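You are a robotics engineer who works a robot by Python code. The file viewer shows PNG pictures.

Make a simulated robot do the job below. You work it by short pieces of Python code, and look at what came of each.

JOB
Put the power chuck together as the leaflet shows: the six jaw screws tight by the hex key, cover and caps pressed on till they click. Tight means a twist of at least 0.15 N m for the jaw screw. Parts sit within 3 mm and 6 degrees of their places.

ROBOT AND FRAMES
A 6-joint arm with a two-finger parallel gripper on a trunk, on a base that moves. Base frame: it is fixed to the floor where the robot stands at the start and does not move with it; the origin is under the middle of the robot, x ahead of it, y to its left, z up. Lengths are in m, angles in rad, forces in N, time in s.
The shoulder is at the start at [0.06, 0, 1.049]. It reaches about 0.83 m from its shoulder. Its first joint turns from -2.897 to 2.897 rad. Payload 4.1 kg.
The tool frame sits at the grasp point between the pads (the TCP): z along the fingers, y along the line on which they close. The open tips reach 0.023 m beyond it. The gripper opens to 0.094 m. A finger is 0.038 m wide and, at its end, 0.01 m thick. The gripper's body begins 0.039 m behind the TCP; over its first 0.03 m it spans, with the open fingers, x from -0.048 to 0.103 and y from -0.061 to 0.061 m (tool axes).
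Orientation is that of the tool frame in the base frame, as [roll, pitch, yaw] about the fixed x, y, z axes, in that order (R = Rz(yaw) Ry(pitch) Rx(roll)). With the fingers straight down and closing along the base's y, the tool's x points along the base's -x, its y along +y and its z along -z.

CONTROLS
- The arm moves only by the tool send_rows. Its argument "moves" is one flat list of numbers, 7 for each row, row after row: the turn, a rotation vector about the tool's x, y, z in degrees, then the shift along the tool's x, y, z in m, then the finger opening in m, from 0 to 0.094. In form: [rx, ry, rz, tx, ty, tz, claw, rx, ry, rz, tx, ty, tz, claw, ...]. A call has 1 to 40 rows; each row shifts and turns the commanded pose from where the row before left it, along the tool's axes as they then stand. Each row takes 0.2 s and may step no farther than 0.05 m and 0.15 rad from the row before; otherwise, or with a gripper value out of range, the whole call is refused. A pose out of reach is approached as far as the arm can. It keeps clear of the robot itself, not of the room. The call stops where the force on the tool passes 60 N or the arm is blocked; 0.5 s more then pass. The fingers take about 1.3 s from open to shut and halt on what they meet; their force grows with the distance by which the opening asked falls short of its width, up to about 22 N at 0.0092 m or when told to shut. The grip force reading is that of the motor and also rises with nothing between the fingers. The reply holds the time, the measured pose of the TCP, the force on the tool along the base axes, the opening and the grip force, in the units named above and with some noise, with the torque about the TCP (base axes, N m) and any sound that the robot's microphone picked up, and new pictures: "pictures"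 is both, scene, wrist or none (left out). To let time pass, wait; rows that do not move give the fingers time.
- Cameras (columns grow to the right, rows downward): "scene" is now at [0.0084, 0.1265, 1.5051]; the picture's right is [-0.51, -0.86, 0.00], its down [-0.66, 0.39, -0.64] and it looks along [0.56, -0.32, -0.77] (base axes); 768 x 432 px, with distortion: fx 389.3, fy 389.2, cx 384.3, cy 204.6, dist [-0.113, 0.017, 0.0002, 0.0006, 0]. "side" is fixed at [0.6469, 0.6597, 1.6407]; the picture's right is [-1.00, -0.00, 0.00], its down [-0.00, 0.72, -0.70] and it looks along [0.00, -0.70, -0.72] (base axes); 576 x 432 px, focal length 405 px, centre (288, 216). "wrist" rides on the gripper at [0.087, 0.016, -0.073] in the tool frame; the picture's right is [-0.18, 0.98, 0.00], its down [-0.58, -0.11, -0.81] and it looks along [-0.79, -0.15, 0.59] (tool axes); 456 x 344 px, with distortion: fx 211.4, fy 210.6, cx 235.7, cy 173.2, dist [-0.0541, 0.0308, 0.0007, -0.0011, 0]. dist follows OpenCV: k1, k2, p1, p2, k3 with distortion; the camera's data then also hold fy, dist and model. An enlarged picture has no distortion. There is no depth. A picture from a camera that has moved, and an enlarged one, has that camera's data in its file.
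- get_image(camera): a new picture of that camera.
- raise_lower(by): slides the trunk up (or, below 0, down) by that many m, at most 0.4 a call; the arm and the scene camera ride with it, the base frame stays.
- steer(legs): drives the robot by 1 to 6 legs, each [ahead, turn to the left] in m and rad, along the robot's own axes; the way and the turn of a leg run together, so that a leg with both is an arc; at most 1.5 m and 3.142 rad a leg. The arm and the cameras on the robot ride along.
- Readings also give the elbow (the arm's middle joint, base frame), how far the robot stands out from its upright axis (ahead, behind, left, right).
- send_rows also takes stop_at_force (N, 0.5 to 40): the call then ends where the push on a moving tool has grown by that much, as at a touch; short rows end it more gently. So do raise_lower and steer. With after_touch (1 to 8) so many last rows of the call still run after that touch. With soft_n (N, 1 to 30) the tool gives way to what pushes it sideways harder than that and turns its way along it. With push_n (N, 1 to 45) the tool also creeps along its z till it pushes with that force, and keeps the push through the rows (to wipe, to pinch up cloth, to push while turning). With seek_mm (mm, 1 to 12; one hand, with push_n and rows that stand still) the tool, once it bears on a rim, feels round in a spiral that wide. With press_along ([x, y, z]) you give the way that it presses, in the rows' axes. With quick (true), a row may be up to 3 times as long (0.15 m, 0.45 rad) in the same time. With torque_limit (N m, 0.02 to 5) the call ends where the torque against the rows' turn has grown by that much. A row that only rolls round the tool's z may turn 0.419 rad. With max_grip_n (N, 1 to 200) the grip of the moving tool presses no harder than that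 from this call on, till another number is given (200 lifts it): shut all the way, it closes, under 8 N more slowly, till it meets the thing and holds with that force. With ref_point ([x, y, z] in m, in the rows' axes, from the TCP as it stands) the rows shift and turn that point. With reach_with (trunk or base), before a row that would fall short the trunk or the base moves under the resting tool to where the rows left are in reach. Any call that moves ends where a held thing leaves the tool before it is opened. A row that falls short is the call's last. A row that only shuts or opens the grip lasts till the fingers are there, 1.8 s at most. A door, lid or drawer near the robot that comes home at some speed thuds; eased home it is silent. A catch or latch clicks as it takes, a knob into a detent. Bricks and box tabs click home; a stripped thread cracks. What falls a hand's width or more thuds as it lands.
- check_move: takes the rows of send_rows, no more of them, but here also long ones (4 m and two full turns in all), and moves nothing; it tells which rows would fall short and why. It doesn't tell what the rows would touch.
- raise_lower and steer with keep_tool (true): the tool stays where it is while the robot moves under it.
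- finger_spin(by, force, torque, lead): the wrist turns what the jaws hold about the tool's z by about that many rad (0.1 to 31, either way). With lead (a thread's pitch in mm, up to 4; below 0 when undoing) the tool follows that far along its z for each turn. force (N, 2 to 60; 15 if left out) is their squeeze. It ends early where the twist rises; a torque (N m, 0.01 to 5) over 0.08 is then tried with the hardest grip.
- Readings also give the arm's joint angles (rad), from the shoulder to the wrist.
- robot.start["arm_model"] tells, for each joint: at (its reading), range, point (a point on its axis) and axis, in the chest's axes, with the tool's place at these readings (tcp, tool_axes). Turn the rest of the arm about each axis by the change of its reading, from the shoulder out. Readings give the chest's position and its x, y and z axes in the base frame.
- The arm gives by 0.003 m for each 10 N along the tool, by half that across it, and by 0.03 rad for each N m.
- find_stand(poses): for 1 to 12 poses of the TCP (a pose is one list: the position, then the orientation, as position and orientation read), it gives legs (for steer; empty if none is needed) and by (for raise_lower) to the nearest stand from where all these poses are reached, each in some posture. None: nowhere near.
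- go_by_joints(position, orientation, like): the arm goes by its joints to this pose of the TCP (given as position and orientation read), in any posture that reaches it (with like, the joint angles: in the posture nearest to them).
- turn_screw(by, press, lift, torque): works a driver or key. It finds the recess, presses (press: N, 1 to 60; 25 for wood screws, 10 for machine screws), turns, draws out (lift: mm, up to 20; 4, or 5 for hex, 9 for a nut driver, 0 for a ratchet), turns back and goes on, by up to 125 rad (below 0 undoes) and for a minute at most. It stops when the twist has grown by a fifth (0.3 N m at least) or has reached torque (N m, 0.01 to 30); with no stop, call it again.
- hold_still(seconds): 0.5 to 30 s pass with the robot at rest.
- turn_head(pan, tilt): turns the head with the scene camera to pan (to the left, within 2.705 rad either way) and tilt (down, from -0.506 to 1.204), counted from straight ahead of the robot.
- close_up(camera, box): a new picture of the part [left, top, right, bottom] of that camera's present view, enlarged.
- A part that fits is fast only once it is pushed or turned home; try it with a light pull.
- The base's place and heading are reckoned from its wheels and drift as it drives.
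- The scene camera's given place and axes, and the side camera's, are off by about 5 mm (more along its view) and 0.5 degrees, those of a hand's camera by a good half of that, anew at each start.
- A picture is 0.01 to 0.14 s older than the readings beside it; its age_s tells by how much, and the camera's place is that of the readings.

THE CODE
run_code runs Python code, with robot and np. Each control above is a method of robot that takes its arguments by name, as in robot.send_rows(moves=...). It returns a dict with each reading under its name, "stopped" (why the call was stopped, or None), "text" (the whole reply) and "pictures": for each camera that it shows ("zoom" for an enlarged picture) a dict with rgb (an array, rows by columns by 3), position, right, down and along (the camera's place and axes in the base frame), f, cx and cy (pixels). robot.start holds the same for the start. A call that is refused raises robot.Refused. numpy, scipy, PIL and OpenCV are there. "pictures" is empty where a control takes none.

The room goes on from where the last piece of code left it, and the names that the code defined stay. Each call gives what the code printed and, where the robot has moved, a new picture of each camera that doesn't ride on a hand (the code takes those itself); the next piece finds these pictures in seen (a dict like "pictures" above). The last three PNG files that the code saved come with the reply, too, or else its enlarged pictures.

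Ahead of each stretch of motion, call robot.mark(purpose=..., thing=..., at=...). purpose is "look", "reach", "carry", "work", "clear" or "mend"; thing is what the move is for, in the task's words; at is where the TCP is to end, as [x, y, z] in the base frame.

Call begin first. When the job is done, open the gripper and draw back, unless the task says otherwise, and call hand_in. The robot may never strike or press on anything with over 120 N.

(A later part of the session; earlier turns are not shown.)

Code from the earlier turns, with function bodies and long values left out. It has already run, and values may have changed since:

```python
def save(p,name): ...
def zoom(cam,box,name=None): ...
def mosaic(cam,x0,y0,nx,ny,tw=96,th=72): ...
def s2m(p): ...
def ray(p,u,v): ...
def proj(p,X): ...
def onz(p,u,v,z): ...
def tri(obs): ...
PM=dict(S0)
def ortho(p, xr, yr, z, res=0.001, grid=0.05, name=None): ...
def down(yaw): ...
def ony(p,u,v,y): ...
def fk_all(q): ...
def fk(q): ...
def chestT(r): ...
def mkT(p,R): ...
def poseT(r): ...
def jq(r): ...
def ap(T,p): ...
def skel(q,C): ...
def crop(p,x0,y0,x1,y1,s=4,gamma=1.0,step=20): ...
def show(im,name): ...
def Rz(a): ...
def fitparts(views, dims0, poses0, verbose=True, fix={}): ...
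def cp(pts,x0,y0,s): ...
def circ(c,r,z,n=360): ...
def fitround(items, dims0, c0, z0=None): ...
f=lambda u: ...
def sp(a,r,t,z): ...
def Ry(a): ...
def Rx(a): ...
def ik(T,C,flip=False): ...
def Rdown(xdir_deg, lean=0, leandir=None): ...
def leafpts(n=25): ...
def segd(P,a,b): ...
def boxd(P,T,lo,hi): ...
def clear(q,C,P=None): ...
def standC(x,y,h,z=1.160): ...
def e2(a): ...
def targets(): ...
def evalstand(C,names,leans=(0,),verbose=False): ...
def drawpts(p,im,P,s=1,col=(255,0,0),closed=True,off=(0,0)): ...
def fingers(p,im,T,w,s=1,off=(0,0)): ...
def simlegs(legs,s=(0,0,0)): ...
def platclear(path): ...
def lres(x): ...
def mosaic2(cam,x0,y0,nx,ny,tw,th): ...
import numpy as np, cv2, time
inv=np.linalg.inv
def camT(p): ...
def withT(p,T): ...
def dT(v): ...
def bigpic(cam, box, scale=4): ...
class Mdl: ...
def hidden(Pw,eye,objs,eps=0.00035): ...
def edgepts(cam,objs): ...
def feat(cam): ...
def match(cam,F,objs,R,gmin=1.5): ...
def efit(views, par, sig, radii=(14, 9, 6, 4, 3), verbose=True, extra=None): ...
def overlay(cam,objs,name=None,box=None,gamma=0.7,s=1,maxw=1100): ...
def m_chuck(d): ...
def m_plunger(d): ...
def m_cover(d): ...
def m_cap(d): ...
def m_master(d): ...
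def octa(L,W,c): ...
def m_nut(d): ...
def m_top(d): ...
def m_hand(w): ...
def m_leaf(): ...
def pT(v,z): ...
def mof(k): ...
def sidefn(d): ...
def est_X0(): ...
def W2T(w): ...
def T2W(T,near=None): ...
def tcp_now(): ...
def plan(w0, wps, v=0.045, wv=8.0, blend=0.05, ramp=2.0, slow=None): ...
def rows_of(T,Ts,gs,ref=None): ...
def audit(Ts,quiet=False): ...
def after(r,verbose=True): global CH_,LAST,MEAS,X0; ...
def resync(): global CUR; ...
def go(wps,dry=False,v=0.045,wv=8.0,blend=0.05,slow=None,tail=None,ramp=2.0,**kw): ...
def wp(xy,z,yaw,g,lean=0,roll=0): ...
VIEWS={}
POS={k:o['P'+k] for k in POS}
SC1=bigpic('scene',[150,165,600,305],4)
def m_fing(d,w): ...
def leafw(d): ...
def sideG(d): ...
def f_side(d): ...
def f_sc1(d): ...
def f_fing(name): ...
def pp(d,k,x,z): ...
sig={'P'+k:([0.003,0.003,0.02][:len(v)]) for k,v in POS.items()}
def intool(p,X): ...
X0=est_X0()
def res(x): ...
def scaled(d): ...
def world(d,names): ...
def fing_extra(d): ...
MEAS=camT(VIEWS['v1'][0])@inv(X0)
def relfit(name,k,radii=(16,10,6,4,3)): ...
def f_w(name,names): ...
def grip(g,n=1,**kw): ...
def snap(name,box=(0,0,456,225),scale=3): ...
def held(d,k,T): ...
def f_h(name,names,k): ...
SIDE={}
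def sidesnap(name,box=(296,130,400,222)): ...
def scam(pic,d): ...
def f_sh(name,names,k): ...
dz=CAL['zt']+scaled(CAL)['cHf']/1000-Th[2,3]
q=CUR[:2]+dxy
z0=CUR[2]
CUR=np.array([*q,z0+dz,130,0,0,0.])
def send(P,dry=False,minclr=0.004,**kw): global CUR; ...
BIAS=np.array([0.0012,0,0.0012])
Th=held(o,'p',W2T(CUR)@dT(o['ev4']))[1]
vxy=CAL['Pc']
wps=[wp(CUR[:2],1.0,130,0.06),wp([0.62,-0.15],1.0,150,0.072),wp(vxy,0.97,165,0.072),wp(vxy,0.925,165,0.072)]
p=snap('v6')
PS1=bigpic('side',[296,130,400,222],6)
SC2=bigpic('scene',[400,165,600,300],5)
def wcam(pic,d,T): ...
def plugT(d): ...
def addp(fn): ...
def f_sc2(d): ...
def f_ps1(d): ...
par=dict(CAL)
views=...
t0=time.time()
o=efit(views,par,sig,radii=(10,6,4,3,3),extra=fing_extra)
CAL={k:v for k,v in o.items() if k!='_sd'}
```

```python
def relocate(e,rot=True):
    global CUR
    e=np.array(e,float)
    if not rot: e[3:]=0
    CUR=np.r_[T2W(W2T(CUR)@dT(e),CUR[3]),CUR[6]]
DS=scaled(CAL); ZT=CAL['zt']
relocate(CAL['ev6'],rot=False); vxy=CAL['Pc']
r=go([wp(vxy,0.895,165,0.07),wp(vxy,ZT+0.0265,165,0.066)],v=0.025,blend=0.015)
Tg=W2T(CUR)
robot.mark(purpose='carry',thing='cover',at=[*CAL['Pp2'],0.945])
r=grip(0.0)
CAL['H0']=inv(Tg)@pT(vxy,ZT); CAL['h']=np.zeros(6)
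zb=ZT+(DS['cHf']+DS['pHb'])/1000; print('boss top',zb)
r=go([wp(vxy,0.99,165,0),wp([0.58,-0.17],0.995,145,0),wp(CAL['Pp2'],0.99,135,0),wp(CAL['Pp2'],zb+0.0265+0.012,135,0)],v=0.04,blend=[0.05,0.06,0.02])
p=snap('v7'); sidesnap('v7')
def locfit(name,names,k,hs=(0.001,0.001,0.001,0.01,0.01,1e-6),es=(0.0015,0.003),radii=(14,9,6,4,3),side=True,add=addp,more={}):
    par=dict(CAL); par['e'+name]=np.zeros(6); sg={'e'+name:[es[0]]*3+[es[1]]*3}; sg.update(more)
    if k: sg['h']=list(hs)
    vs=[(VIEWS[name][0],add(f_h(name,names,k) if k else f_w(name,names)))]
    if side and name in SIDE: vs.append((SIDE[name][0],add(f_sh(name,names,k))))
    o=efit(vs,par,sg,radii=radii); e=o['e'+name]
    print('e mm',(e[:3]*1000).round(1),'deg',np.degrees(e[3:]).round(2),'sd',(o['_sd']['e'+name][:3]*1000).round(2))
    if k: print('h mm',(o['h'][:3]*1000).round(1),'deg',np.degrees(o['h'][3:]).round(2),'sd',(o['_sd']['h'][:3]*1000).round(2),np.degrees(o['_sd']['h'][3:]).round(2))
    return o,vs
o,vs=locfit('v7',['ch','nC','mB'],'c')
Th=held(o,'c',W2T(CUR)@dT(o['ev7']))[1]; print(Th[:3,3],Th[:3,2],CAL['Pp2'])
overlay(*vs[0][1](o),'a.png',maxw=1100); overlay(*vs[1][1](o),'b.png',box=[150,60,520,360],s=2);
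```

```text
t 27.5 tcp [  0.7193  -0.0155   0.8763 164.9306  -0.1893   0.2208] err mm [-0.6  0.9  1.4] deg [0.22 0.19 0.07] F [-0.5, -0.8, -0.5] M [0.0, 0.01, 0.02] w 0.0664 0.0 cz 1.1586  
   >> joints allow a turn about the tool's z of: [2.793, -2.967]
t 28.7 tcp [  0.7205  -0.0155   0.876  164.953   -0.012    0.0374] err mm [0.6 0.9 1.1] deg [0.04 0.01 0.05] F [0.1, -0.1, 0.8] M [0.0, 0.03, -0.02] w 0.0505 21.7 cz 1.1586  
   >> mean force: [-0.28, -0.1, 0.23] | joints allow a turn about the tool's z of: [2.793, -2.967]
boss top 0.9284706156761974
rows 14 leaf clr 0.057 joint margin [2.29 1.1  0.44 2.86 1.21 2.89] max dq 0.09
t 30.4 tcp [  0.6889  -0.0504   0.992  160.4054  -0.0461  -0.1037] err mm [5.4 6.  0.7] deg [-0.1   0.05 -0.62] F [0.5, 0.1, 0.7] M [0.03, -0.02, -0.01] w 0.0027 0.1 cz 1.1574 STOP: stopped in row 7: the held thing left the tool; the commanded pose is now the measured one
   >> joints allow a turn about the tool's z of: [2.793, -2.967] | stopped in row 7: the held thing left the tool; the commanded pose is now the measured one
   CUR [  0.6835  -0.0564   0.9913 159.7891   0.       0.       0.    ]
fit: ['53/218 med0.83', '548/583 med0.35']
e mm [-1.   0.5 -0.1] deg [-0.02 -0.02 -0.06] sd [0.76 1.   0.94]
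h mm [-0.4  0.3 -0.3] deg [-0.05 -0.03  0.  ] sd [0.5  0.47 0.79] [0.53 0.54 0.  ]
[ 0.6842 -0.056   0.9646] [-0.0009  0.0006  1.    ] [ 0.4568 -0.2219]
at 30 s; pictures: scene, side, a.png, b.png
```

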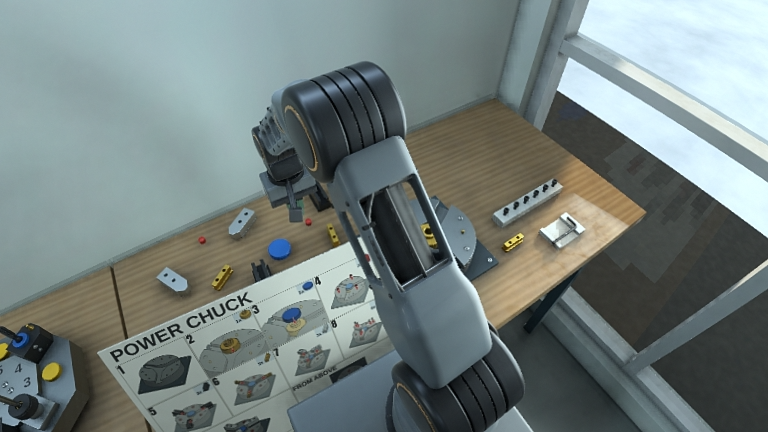

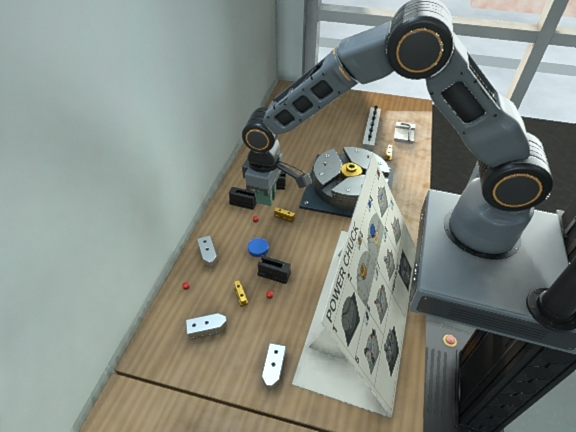

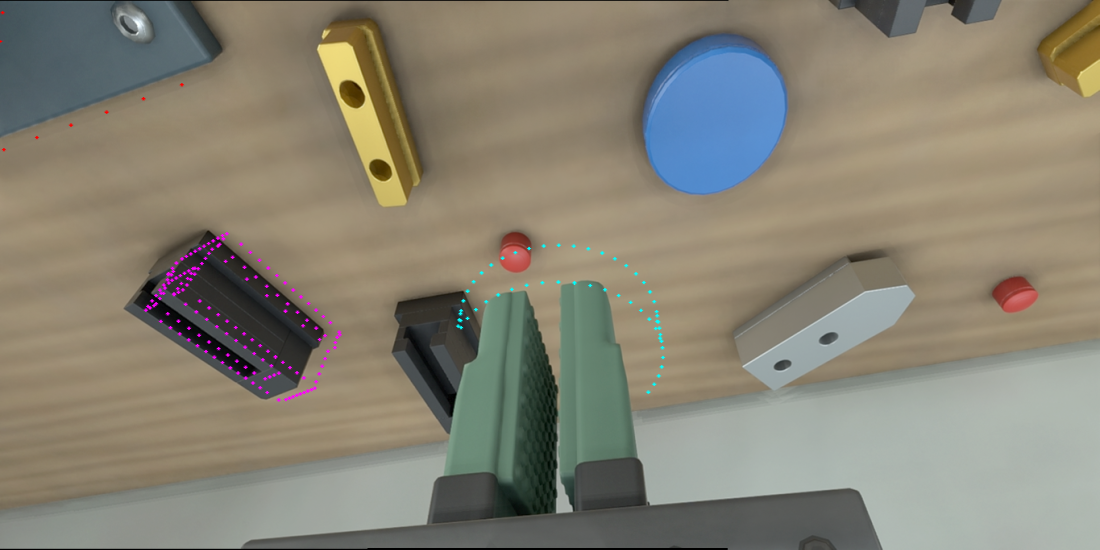

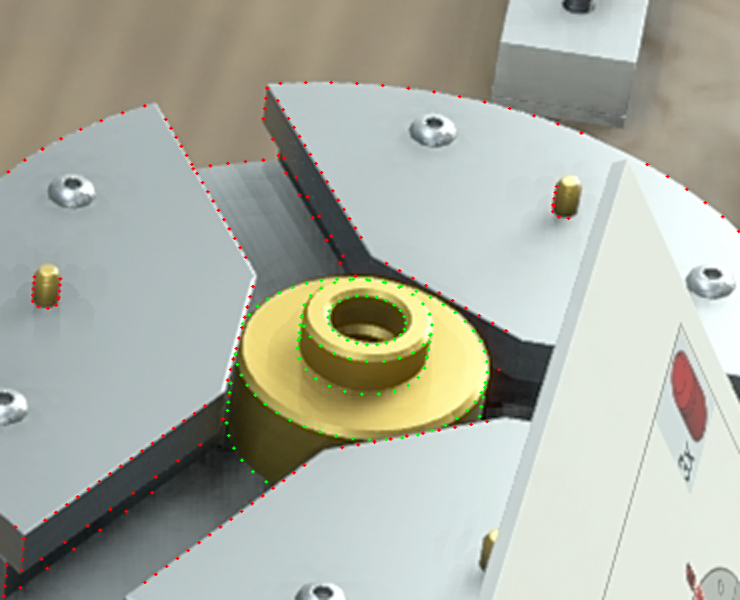

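```python
CUR=np.r_[T2W(MEAS,160),0.0]; CUR[:3]-=BIAS; VIEWS['v7']=(VIEWS['v7'][0],W2T(CUR),0.003)
PS2=bigpic('side',[220,200,310,300],6)
names=['c','k1','mC','mA','mB','nA','tC','k3','nB','ch']
par=dict(CAL); par['ev7']=np.zeros(6)
X=onz(scam(PS2,CAL),(258-220)*6,(245-200)*6,ZT+0.014); print(X); par['Pc']=X[:2]
f2=lambda d:(scam(PS2,d),world(d,['c','mC','k1','nA','k2','nB']))
o=efit([(PS2,f2)],par,dict(Pc=[0.004]*2),radii=(14,9,5,3)); par['Pc']=o['Pc']
o=efit([(PS2,f2),(VIEWS['v7'][0],f_w('v7',names))],par,dict(Pc=[0.002]*2,ev7=[0.002]*3+[0.004]*3,PmC=[0.001,0.001,0.01]),radii=(12,8,5,3))
print(o['Pc'],CAL['Pc'],o['ev7'],o['PmC'],CAL['PmC'])
overlay(*f2(o),'a.png',s=1.5); pz=zoom('wrist',[255,5,335,85],'b.png')
```

```text
[0.7129 0.0014 0.8624]
fit: ['504/525 med0.22']
fit: ['504/523 med0.24', '686/722 med0.30']
[0.7125 0.0037] [ 0.7199 -0.0164] [-0.0008  0.0006  0.0003  0.0014 -0.0019  0.0017] [0.7054 0.0667 2.7628] [0.7054 0.0667 2.7638]
at 30 s; pictures: a.png, b.png
```

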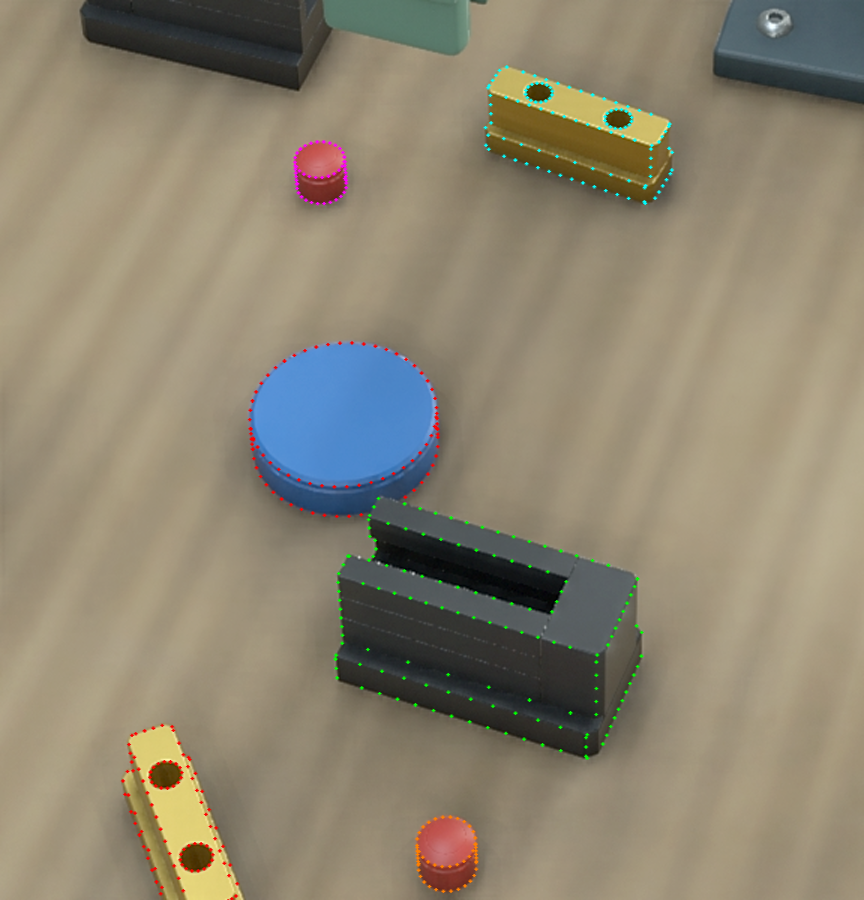

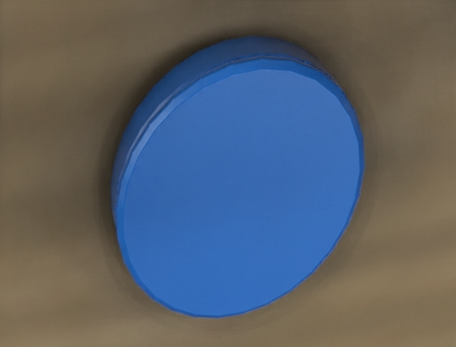

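```python
CAL['Pc']=o['Pc']; relocate(o['ev7'],rot=False); vxy=CAL['Pc']
robot.mark(purpose='mend',thing='cover',at=[*vxy,ZT+0.0245])
r=go([wp(vxy,0.93,250,0.068),wp(vxy,ZT+0.05,250,0.068)],blend=0.03)
p=snap('v8'); o,vs=locfit('v8',['c','k1','mC','nB','k2','tA','k3'],None,more=dict(Pc=[0.0005]*2))
relocate(o['ev8'],rot=False); vxy=o['Pc']; CAL['Pc']=vxy
r=go([wp(vxy,ZT+0.0245,250,0.064)],v=0.015,ramp=1.5)
Tg=W2T(CUR)
r=grip(0.0,max_grip_n=12)
CAL['H0']=inv(Tg)@pT(vxy,ZT); CAL['h']=np.zeros(6)
p=snap('v9',(110,60,370,225),4); sidesnap('v9',(220,200,316,272))
overlay(*f_h('v9',[],'c')(CAL),'a.png'); overlay(*f_sh('v9',[],'c')(CAL),'b.png',s=1.5);
```

```text
rows 14 leaf clr 0.111 joint margin [2.68 1.16 0.88 2.86 1.22 1.64] max dq 0.13
t 33.5 tcp [  0.7139   0.0048   0.8989 250.2994  -0.026    0.1505] err mm [1.4 1.1 0.5] deg [ 0.15  0.03 -0.3 ] F [0.0, -0.5, -0.9] M [0.03, 0.0, -0.02] w 0.0677 0.0 cz 1.1581  
   >> joints allow a turn about the tool's z of: [4.363, -1.571]
fit: ['161/166 med0.31']
e mm [ 0.3 -1.3  0.8] deg [ 0.03 -0.04 -0.12] sd [0.28 0.16 0.2 ]
t 34.7 tcp [  0.7138   0.0064   0.8744 250.358    0.0251   0.2177] err mm [1.6 2.5 1.5] deg [ 0.22 -0.03 -0.36] F [-0.6, 0.6, 0.4] M [0.0, 0.05, -0.01] w 0.0639 0.1 cz 1.1581  
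   >> joints allow a turn about the tool's z of: [4.363, -1.571]
t 36.0 tcp [  0.7119   0.0052   0.8745 250.4696   0.0051   0.3466] err mm [-0.3  1.3  1.6] deg [ 0.35 -0.01 -0.47] F [-0.1, 0.3, 0.1] M [-0.02, -0.03, 0.04] w 0.0509 11.2 cz 1.1581  
   >> mean force: [0.35, -0.24, 0.11] | joints allow a turn about the tool's z of: [4.363, -1.571]
at 36 s; pictures: scene, side, a.png, b.png
```

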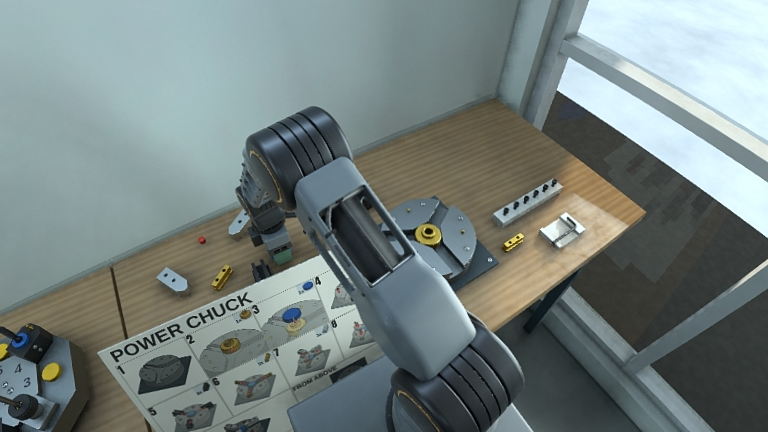

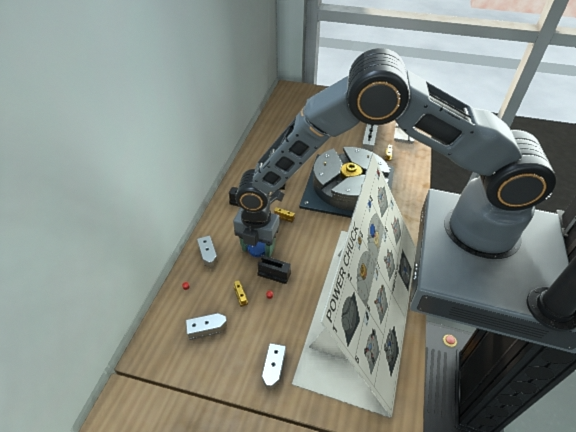

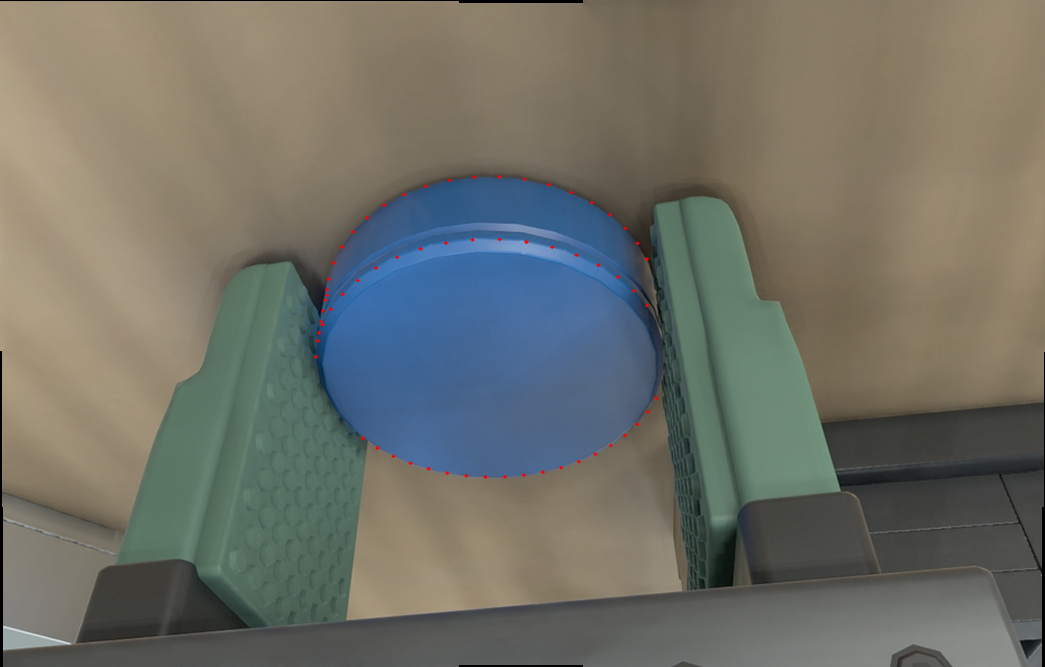

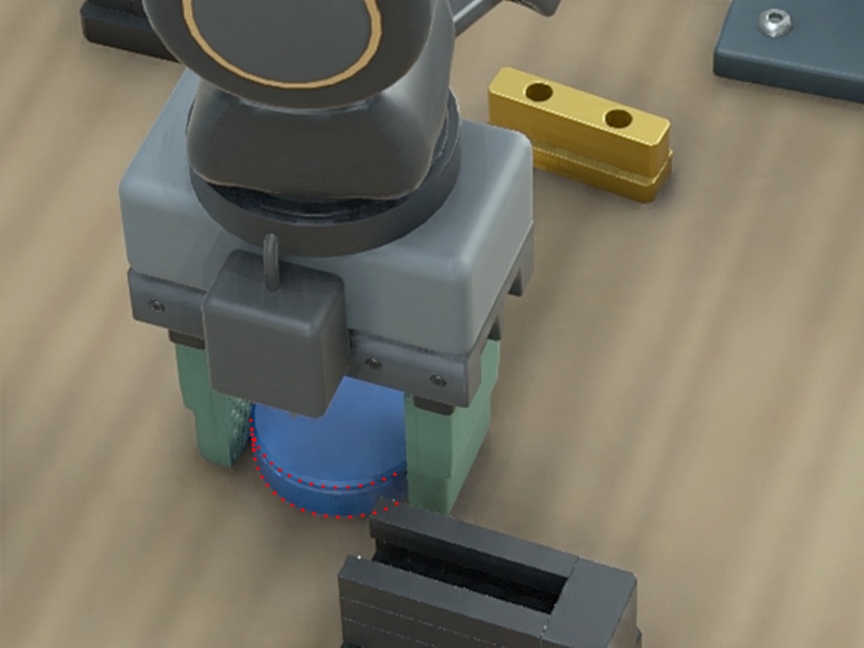

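```python
robot.mark(purpose='carry',thing='cover',at=[*CAL['Pp2'],0.945])
r=go([wp(vxy,CUR[2]+0.02,250,0)],v=0.008)
p=snap('v10',(110,60,370,225),4)
o,vs=locfit('v10',[],'c',hs=(0.002,0.001,0.002,0.03,0.05,1e-6),add=lambda f:f)
overlay(*vs[0][1](o),'a.png',maxw=800);
```

```text
t 37.3 tcp [  0.7109   0.0039   0.8943 250.3348  -0.1281   0.2681] err mm [-1.3 -0.   1.4] deg [ 0.27  0.13 -0.34] F [-0.1, 0.5, -0.6] M [0.01, 0.01, -0.03] w 0.0509 10.4 cz 1.1581  
   >> joints allow a turn about the tool's z of: [4.363, -1.571]
fit: ['61/64 med0.28']
e mm [0. 0. 0.] deg [-0.  0.  0.] sd [1.5 1.5 1.5]
h mm [ 0.3  0.1 -0.2] deg [ 0.01 -0.04  0.  ] sd [0.14 0.17 0.19] [0.24 0.3  0.  ]
at 37 s; pictures: scene, side, a.png
```

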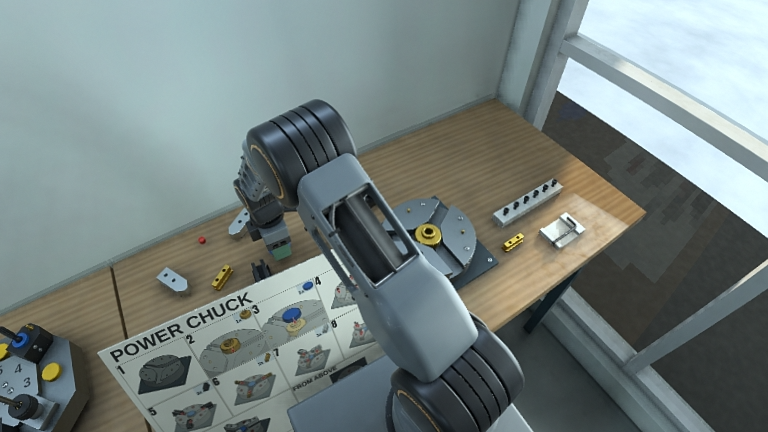

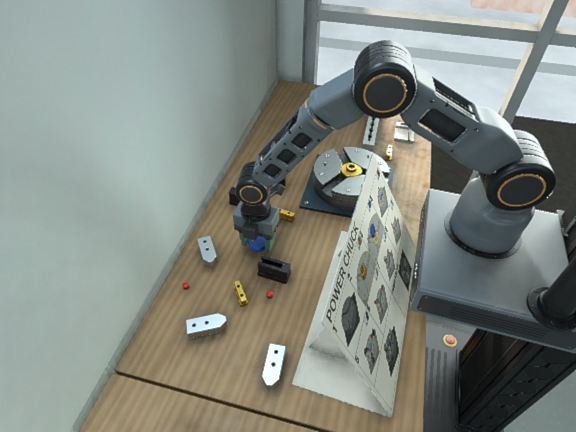

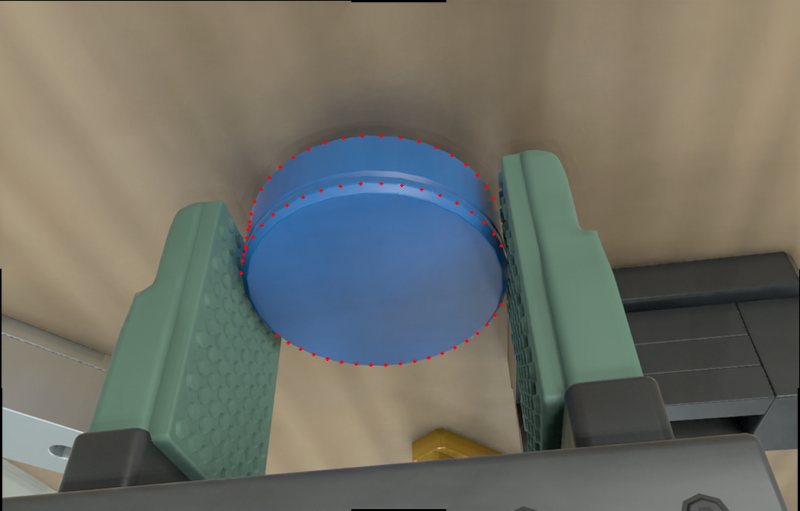

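```python
CAL['h']=o['h']
r=go([wp(vxy,0.945,250,0),wp([0.58,-0.13],0.978,232,0),wp(CAL['Pp2'],0.975,220,0),wp(CAL['Pp2'],zb+0.0245+0.008,220,0)],v=0.03,blend=[0.04,0.06,0.012])
p=snap('v11'); sidesnap('v11')
o,vs=locfit('v11',['ch','mB','mA','nA'],'c',hs=(0.001,0.001,0.001,0.02,0.03,1e-6))
Th=held(o,'c',W2T(CUR)@dT(o['ev11']))[1]; print(Th[:3,3],Th[:3,2],CAL['Pp2'])
overlay(*vs[0][1](o),'a.png',maxw=1100); overlay(*vs[1][1](o),'b.png',box=[150,60,520,360],s=2);
```

```text
rows 16 leaf clr 0.082 joint margin [2.29 1.16 0.44 2.86 1.31 1.41] max dq 0.07
t 40.9 tcp [  0.4571  -0.2229   0.9617 220.2962   0.2856   0.0888] err mm [ 0.4 -1.   0.7] deg [ 0.09 -0.29 -0.3 ] F [0.7, -0.3, -1.1] M [0.0, 0.02, 0.0] w 0.0509 10.9 cz 1.1581  
   >> joints allow a turn about the tool's z of: [4.538, -1.396]
fit: ['317/343 med0.50', '320/348 med0.30']
e mm [ 2.2 -0.1 -0.2] deg [ 0.09 -0.17 -0.2 ] sd [0.07 0.1  0.06]
h mm [ 0.3  0.2 -0.3] deg [ 0.14  0.12 -0.  ] sd [0.12 0.13 0.13] [0.27 0.35 0.  ]
[ 0.4556 -0.2234  0.9364] [-0.0027 -0.0039  1.    ] [ 0.4568 -0.2219]
at 41 s; pictures: scene, side, a.png, b.png
```

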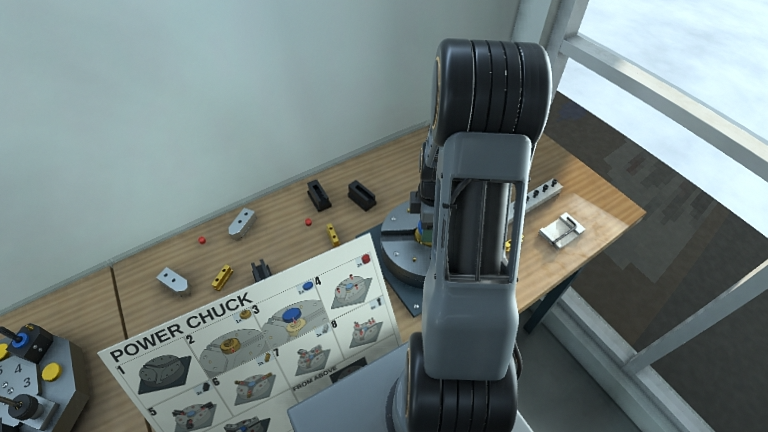

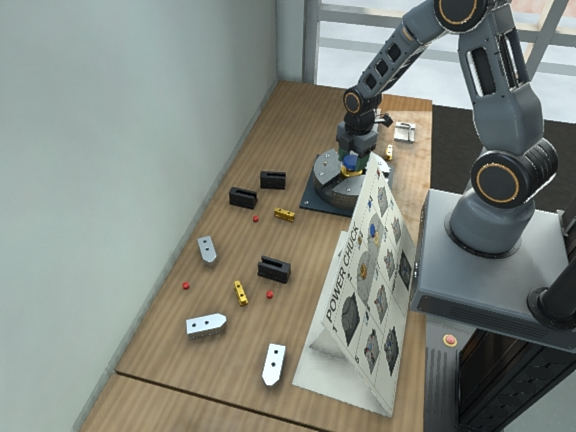

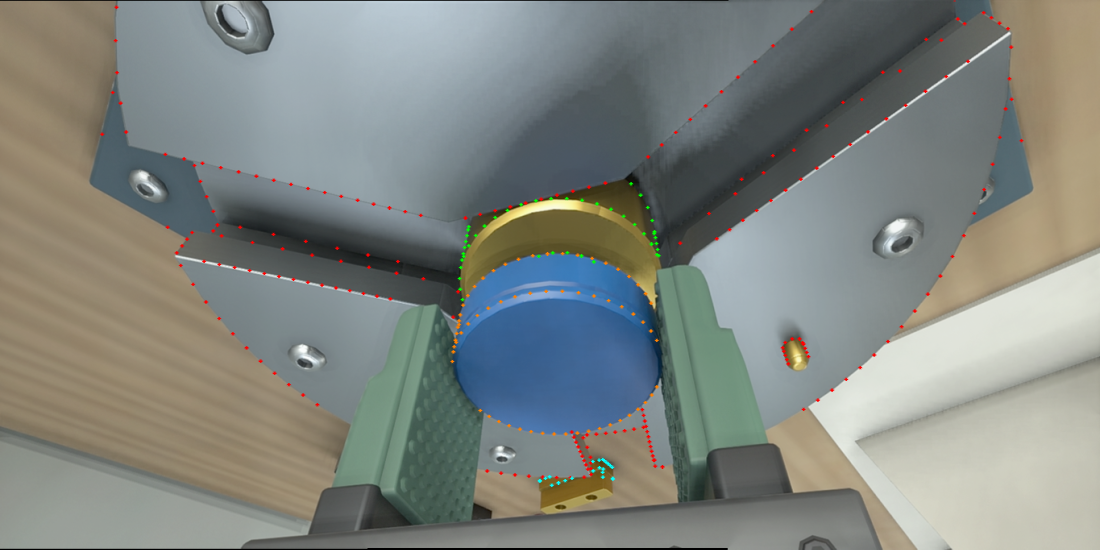

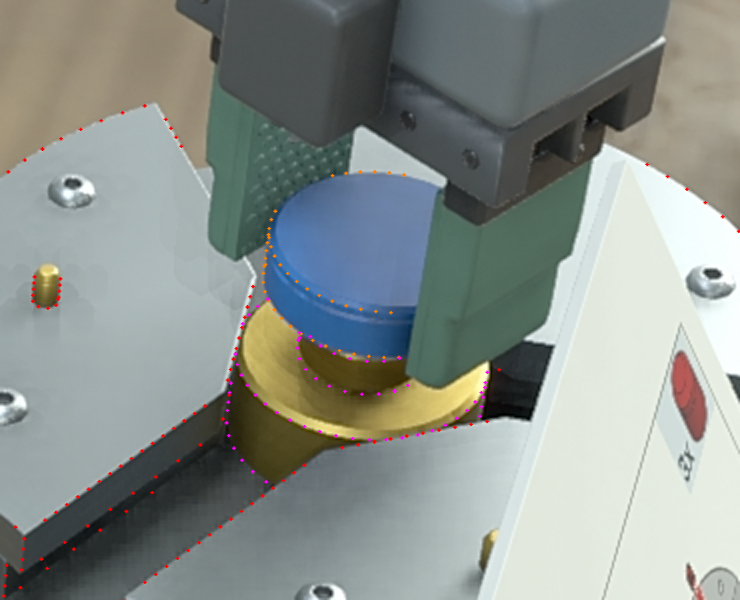

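```python
CAL['h']=o['h']; relocate(o['ev11'],rot=False)
q=CUR[:2]+CAL['Pp2']-Th[:2,3]; z0=CUR[2]; zsh=ZT+(DS['cHf']+DS['pH'])/1000; dz=zsh-Th[2,3]; print(dz)
robot.mark(purpose='work',thing='cover',at=[*q,z0+dz])
r=go([wp(q,z0-0.004,220,0),wp(q,z0+dz-0.0005,220,0)],v=0.003,blend=0.001,ramp=1,tail=[0,0],stop_at_force=12)
p=snap('v12'); sidesnap('v12')
o,vs=locfit('v12',['ch'],'c',hs=(0.001,0.001,0.002,0.02,0.03,1e-6))
Th=held(o,'c',W2T(CUR)@dT(o['ev12']))[1]; print(Th[:3,3],Th[:3,2],CAL['Pp2'],zsh)
overlay(*vs[0][1](o),'a.png',box=[400,150,1000,620]); overlay(*vs[1][1](o),'b.png',box=[200,120,450,320],s=2.5);
```

```text
-0.018656147193901296
rows 10 leaf clr 0.112 joint margin [2.28 1.5  0.44 2.86 1.5  1.4 ] max dq 0.01
t 43.1 tcp [  0.4577  -0.2206   0.945  220.3415   0.2875   0.257 ] err mm [1.3 1.3 3. ] deg [ 0.26 -0.29 -0.34] F [-1.1, 0.1, 4.7] M [0.03, 0.01, 0.02] w 0.051 10.6 cz 1.1581  
   >> mean force: [-1.94, 0.44, 4.18] | joints allow a turn about the tool's z of: [4.538, -1.396] | heard: snap
fit: ['268/290 med0.47', '285/298 med0.27']
e mm [-0.6  0.4 -1.8] deg [ 0.22 -0.18 -0.26] sd [0.06 0.09 0.06]
h mm [ 0.2  0.1 -0.2] deg [-0.13  0.11  0.  ] sd [0.12 0.13 0.13] [0.26 0.34 0.  ]
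[ 0.4569 -0.2213  0.9191] [-0.0021  0.0019  1.    ] [ 0.4568 -0.2219] 0.9177173102514774
at 43 s; pictures: scene, side, a.png, b.png
```

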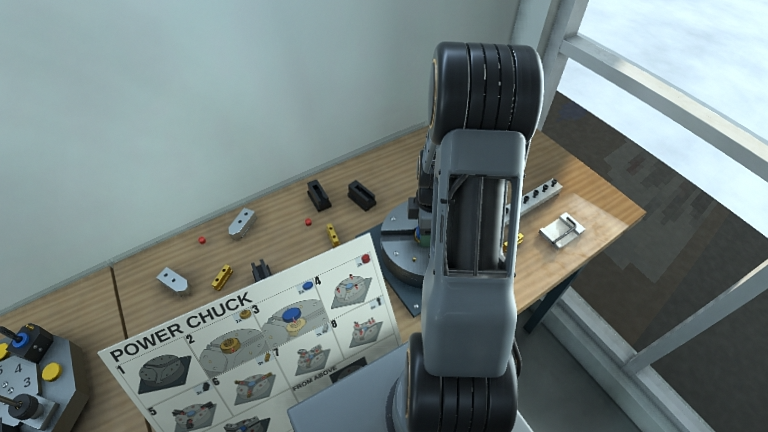

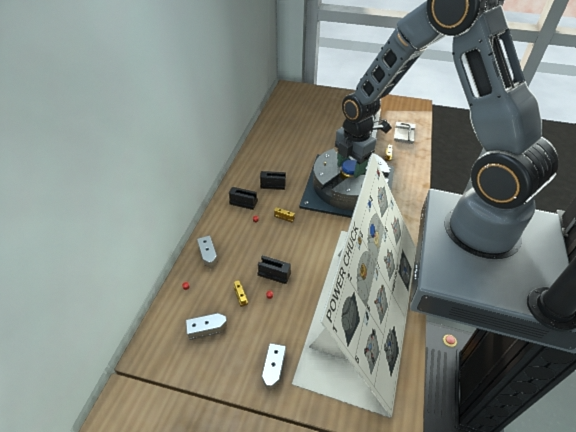

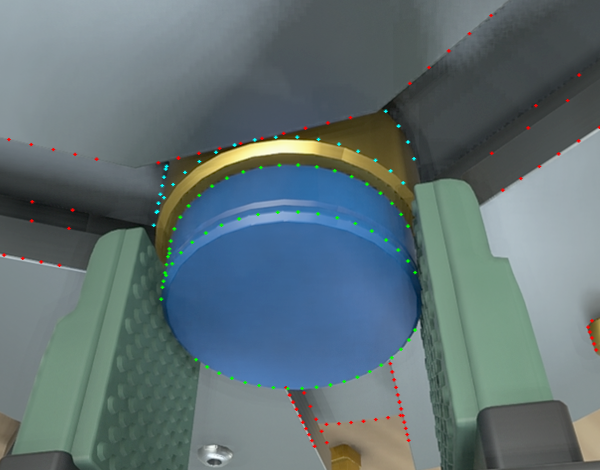

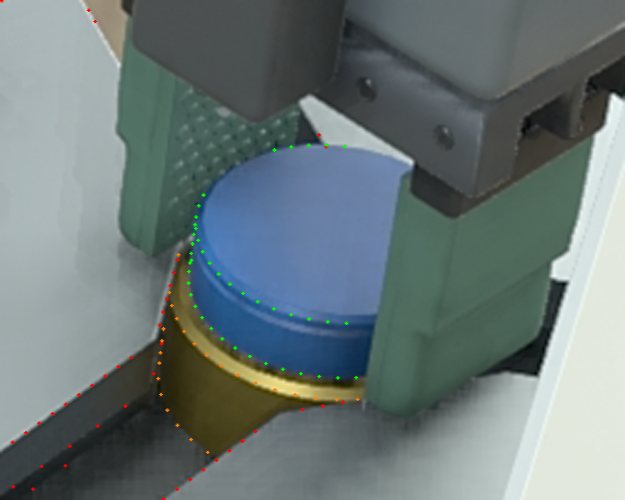

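```python
def go(wps,dry=False,v=0.045,wv=8.0,blend=0.05,slow=None,tail=None,ramp=2.0,pre=None,**kw):
    w0=CUR.copy(); head=[]
    if pre is not None: w0[6]=pre; head=[w0.copy()]
    P=plan(w0,wps,v,wv,blend,ramp,slow)
    if head: P=np.vstack([head,P])
    if tail is not None: P=np.vstack([P,[np.r_[P[-1,:6],g] for g in tail]])
    return send(P,dry,**kw)
PLACED={'p':mkT([0.4568,-0.2216,ZT+DS['cHf']/1000],np.eye(3)),'c':mkT([0.4568,-0.2216,0.9189],np.eye(3))}
def addp(fn):
    def g(d):
        c,ob=fn(d); ds=scaled(d); return c,ob+[(mof(k)(ds),T@dT(d.get('q'+k,np.zeros(6)))) for k,T in PLACED.items()]
    return g
_lf=locfit
def locfit(name,names,k,**kw):
    kw.setdefault('add',addp); return _lf(name,names,k,**kw)
relocate([o['ev12'][0],o['ev12'][1],-0.0005,0,0,0],rot=False)
cxy=CAL['Pch'][:2]; cha=CAL['Pch'][2]; ZC=ZT+DS['cHt']/1000; ZF=ZT+DS['cHf']/1000
NIP={a:cxy+DS['crn']/1000*e2(cha+np.radians(a)) for a in (0,120,240)}; print(NIP,ZC,{k:CAL['P'+k] for k in ('k1','k2','k3')})
kxy=CAL['Pk1']
robot.mark(purpose='clear',thing='cover',at=[*CUR[:2],0.975])
r=grip(0.064)
robot.mark(purpose='reach',thing='cap 1',at=[*kxy,ZT+0.025])
r=go([wp(CUR[:2],0.985,220,0.06),wp(kxy,0.955,190,0.03),wp(kxy,ZT+0.025,190,0.028)],blend=[0.025,0.04],slow=(0.01,0.012))
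p=snap('v13'); o,vs=locfit('v13',['k1','mA','nA','tC','mB','mC'],None)
overlay(*vs[0][1](o),'a.png',maxw=900);
print(ap(inv(W2T(CUR)@dT(o['ev13'])),[*kxy,ZT]))
```

```text
{0: array([ 0.5288, -0.2423]), 120: array([ 0.4373, -0.1475]), 240: array([ 0.4009, -0.2742])} 0.9178104130070684 {'k1': array([ 0.7224, -0.0954]), 'k2': array([0.6827, 0.1423]), 'k3': array([0.8764, 0.1148])}
t 44.3 tcp [  0.4577  -0.2206   0.9449 220.3389   0.2942   0.2571] err mm [1.1 0.6 2.4] deg [ 0.26 -0.29 -0.34] F [-0.3, 0.4, 0.0] M [0.02, 0.01, -0.01] w 0.064 0.1 cz 1.158  
   >> mean force: [-0.36, -0.14, 0.25] | joints allow a turn about the tool's z of: [4.538, -1.396]
rows 13 leaf clr 0.087 joint margin [2.29 1.02 0.44 2.86 1.23 1.41] max dq 0.18
t 47.5 tcp [  0.7243  -0.0941   0.8734 190.2517  -0.0345  -0.0792] err mm [1.9 1.4 0. ] deg [-0.08  0.03 -0.25] F [-1.0, 0.8, -0.7] M [0.0, 0.0, 0.0] w 0.028 0.0 cz 1.157  
   >> joints allow a turn about the tool's z of: [3.491, -2.443]
fit: ['145/181 med0.52']
e mm [-1.1  0.3  0.8] deg [ 0.06  0.06 -0.03] sd [0.07 0.07 0.11]
[ 0.0011 -0.0002  0.0242]
at 48 s; pictures: scene, side, a.png
```

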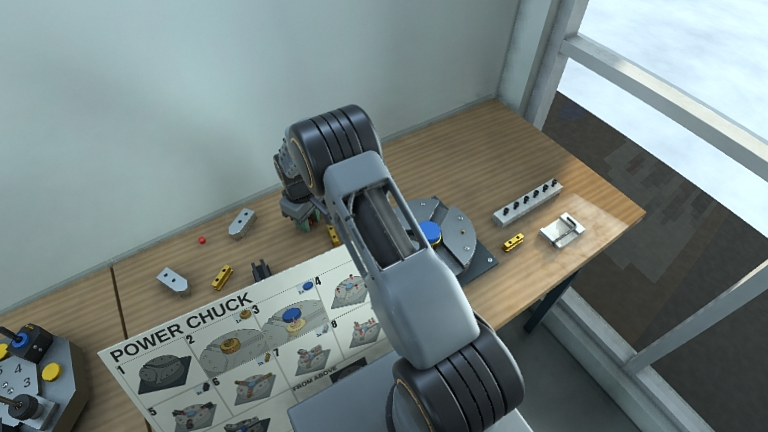

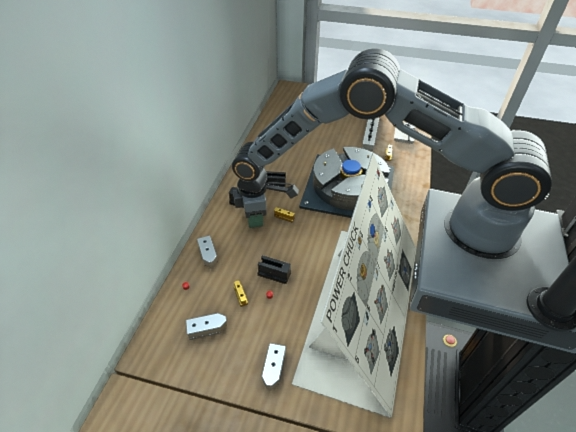

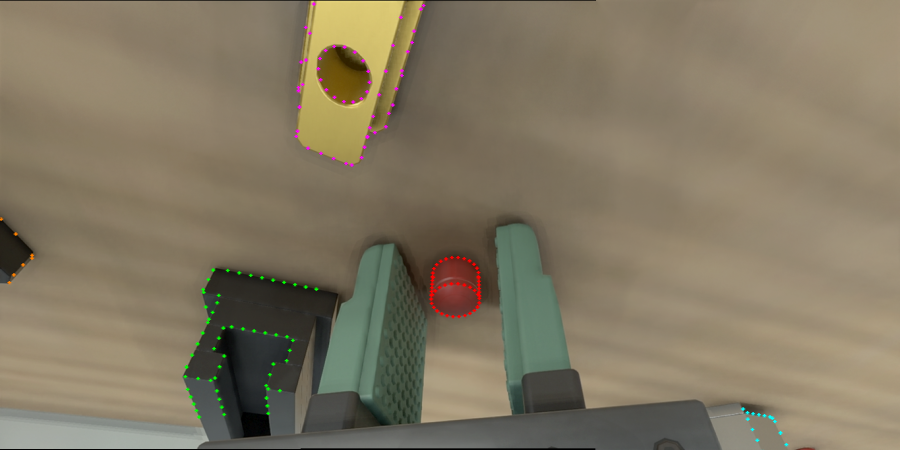

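```python
ONTABLE=[k for k in POS if k not in ('p','c')]
def cloud(skip=()):
    P=[];N=[]
    ob=[(k,mof(k)(DS),pT(CAL['P'+k],ZT)) for k in ONTABLE if k not in skip]+[(k,mof(k)(DS),T) for k,T in PLACED.items() if k not in skip]+EXTRA
    for k,m,T in ob:
        if k in skip: continue
        p,_=m.pts(np.array([1.,1,1])); P.append(ap(T,p)); N+=[k]*len(p)
    return np.vstack(P),np.array(N)
EXTRA=[]
def handboxes(w):
    h=w/2; b=[([-0.048,-0.062,-0.11],[0.032,0.062,-0.039]),([0.03,-0.005,-0.11],[0.105,0.038,-0.055])]
    for sg in (1,-1):
        y=sorted([sg*h,sg*(h+0.0105)]); b.append(([-0.019,y[0],0.008],[0.019,y[1],0.023])); y=sorted([sg*h,sg*(h+0.016)]); b.append(([-0.02,y[0],-0.039],[0.02,y[1],0.009]))
    return b
def partclear(P,skip=(),heldk=None,w=None):
    C,N=cloud(skip); best=(1,None,None); wall=1
    if heldk:
        hp,_=mof(heldk)(DS).pts(np.array([1.,1,1])); hp=ap(CAL['H0']@dT(CAL['h']),hp); hb=(hp.min(0),hp.max(0))
    PP=np.vstack([P,(P[1:]+P[:-1])/2]) if len(P)>1 else P
    for i,x in enumerate(PP):
        T=W2T(x); Q=(C-T[:3,3])@T[:3,:3]
        for j,(lo,hi) in enumerate(handboxes(max(x[6],w or 0))+([hb] if heldk else [])):
            dd=np.linalg.norm(np.maximum(0,np.maximum(np.array(lo)-Q,Q-np.array(hi))),axis=1); k=dd.argmin()
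            if dd[k]<best[0]: best=(round(float(dd[k]),4),str(N[k]),j,i%len(P))
            cs=ap(T,[[a,b,c] for a in (lo[0],hi[0]) for b in (lo[1],hi[1]) for c in (lo[2],hi[2])]); wall=min(wall,(WALLU-cs[:,:2]@U2).min())
    return best,round(float(wall),3)
U2=e2(cha); WALLU=ap(sideG(CAL),[0.925,0,0.85])[:2]@U2
def look(wps,skip=(),heldk=None,w=None,pre=None,**kw):
    w0=CUR.copy()
    if pre is not None: w0[6]=pre
    P=plan(w0,wps,**kw); audit([W2T(x) for x in P]); print('parts',partclear(P,skip,heldk,w)); return P
def takeheld(k,o,name):
    relocate(o['e'+name],rot=False)
    CAL['H0']=inv(W2T(CUR)@dT(np.r_[0,0,0,o['e'+name][3:]]))@pT(o['P'+k],ZT); CAL['h']=np.zeros(6); ONTABLE.remove(k)
    print('in hand',CAL['H0'][:3,3])
takeheld('k1',o,'v13')
def tcp_for(Tpart,yaw,lean=0):
    R=Rdown(yaw,lean); H=CAL['H0']@dT(CAL['h']); return np.array(Tpart)-R@H[:3,3]
tg=tcp_for([*NIP[0],ZC+0.009+0.006],165)
wps=[wp(CUR[:2],0.945,190,0),wp([0.6,-0.19],0.965,172,0),wp(tg,tg[2]+0.008,165,0),wp(tg,tg[2],165,0)]
look(wps,heldk='k1',w=0.015,pre=0,v=0.035,blend=[0.03,0.05,0.008])
robot.mark(purpose='carry',thing='cap 1',at=[tg[0],tg[1],tg[2]-0.015])
r=go(wps,pre=0,v=0.035,blend=[0.03,0.05,0.008],max_grip_n=12)
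p=snap('v14'); sidesnap('v14')
o,vs=locfit('v14',['ch','mB','mA'],'k1',hs=(0.001,0.001,0.001,0.02,0.03,1e-6))
Th=held(o,'k1',W2T(CUR)@dT(o['ev14']))[1]; print(Th[:3,3],Th[:3,2],NIP[0])
overlay(*vs[0][1](o),'a.png',maxw=1100); overlay(*vs[1][1](o),'b.png',box=[80,120,330,320],s=2.5);
```

```text
in hand [ 0.0011 -0.0002  0.0242]
rows 11 leaf clr 0.090 joint margin [2.39 1.04 0.69 2.86 1.22 2.47] max dq 0.09
parts ((0.0083, 'ch', 6, 10), 0.09)
rows 12 leaf clr 0.086 joint margin [2.39 1.02 0.69 2.86 1.22 2.47] max dq 0.09
t 51.1 tcp [  0.5318  -0.2414   0.9587 165.1986   0.3541  -0.159 ] err mm [1.9 1.  1.7] deg [-0.16 -0.35 -0.2 ] F [0.1, 0.7, -0.4] M [0.01, 0.04, -0.01] w 0.0144 11.5 cz 1.157  
   >> joints allow a turn about the tool's z of: [3.491, -2.443]
fit: ['330/365 med0.40', '394/416 med0.35']
e mm [ 0.5  0.5 -1. ] deg [-0.13 -0.22 -0.11] sd [0.05 0.07 0.08]
h mm [0.1 0.1 0.1] deg [ 0.13  0.89 -0.  ] sd [0.61 0.24 0.59] [0.97 0.92 0.  ]
[ 0.5287 -0.2417  0.9338] [ 0.0076 -0.0104  0.9999] [ 0.5288 -0.2423]
at 51 s; pictures: scene, side, a.png, b.png
```

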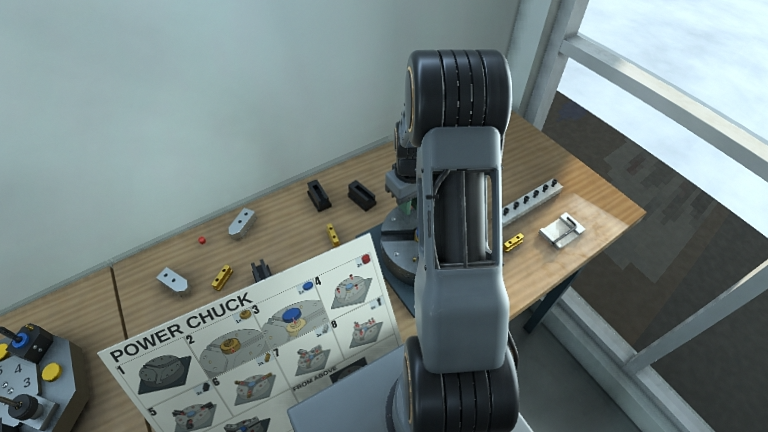

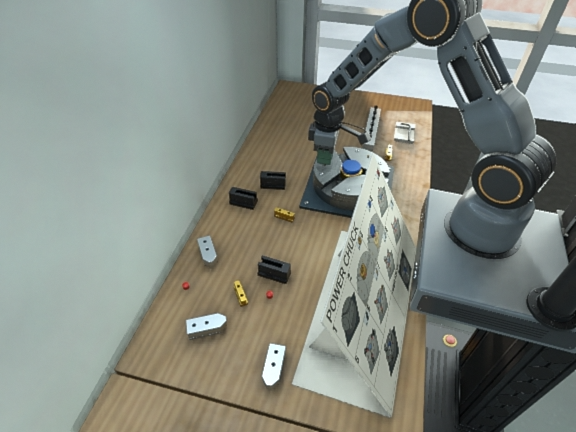

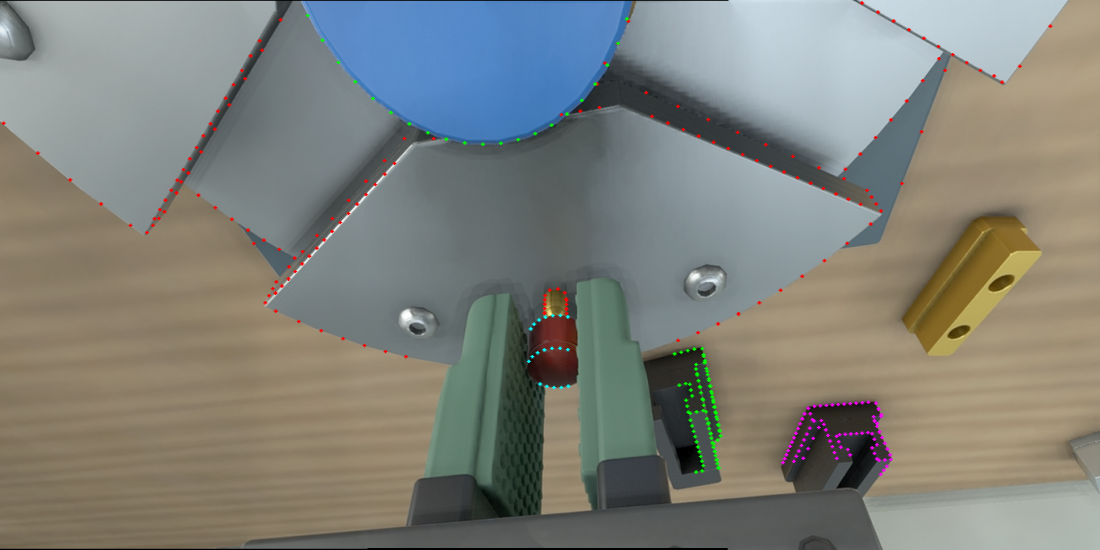

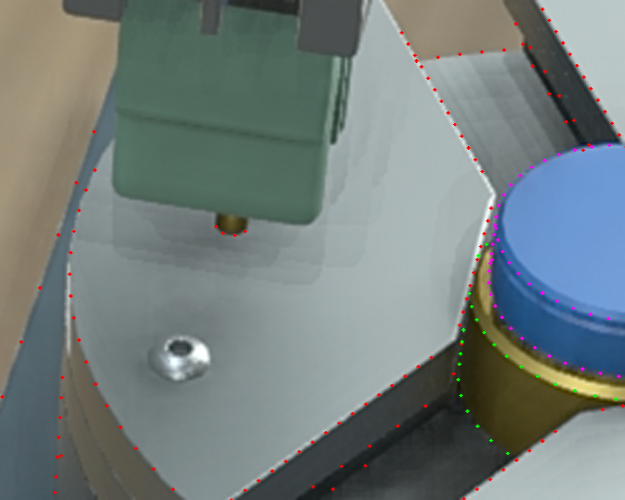

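```python
def press_cap(k,a,o,name,over=0.001):
    CAL['h']=o['h']; Th=held(o,k,W2T(CUR)@dT(o['e'+name]))[1]; relocate(o['e'+name],rot=False)
    q=CUR[:2]+NIP[a]-Th[:2,3]; z0=CUR[2]; dz=ZC-Th[2,3]; yw,ln=CUR[3],CUR[4]
    robot.mark(purpose='work',thing='cap',at=[*q,z0+dz])
    r=go([wp(q,z0-0.003,yw,0,ln),wp(q,z0+dz-over,yw,0,ln)],v=0.003,blend=0.001,ramp=1,tail=[0,0],stop_at_force=12)
    n2=name+'b'; p=snap(n2)
    o,vs=locfit(n2,['ch'],k,hs=(0.0005,0.0005,0.001,0.02,0.03,1e-6))
    Th=held(o,k,W2T(CUR)@dT(o['e'+n2]))[1]; print('cap',Th[:3,3],Th[:3,2],NIP[a],ZC)
    overlay(*vs[0][1](o),'a.png',box=[520,250,880,560],s=2)
    return o,n2
o,n2=press_cap('k1',0,o,'v14')
```

```text
rows 9 leaf clr 0.144 joint margin [2.39 1.38 0.69 2.86 1.38 2.47] max dq 0.01
t 53.1 tcp [  0.5313  -0.2424   0.9441 165.1298   0.3918   0.0214] err mm [ 1.7 -0.   3.2] deg [ 0.02 -0.39 -0.13] F [-0.6, 1.6, 6.7] M [0.02, 0.01, -0.02] w 0.0144 10.9 cz 1.1571  
   >> mean force: [-0.64, 1.01, 7.7] | joints allow a turn about the tool's z of: [3.491, -2.443]
fit: ['141/186 med0.52']
e mm [-0.3 -0.4 -1.8] deg [-0.02 -0.13 -0.11] sd [0.06 0.07 0.09]
h mm [0.2 0.1 0.9] deg [ 0.33  1.85 -0.  ] sd [0.42 0.24 0.43] [0.98 0.92 0.  ]
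cap [ 0.5291 -0.2429  0.9194] [ 0.0234 -0.0192  0.9995] [ 0.5288 -0.2423] 0.9178104130070684
at 53 s; pictures: scene, side, a.png
```

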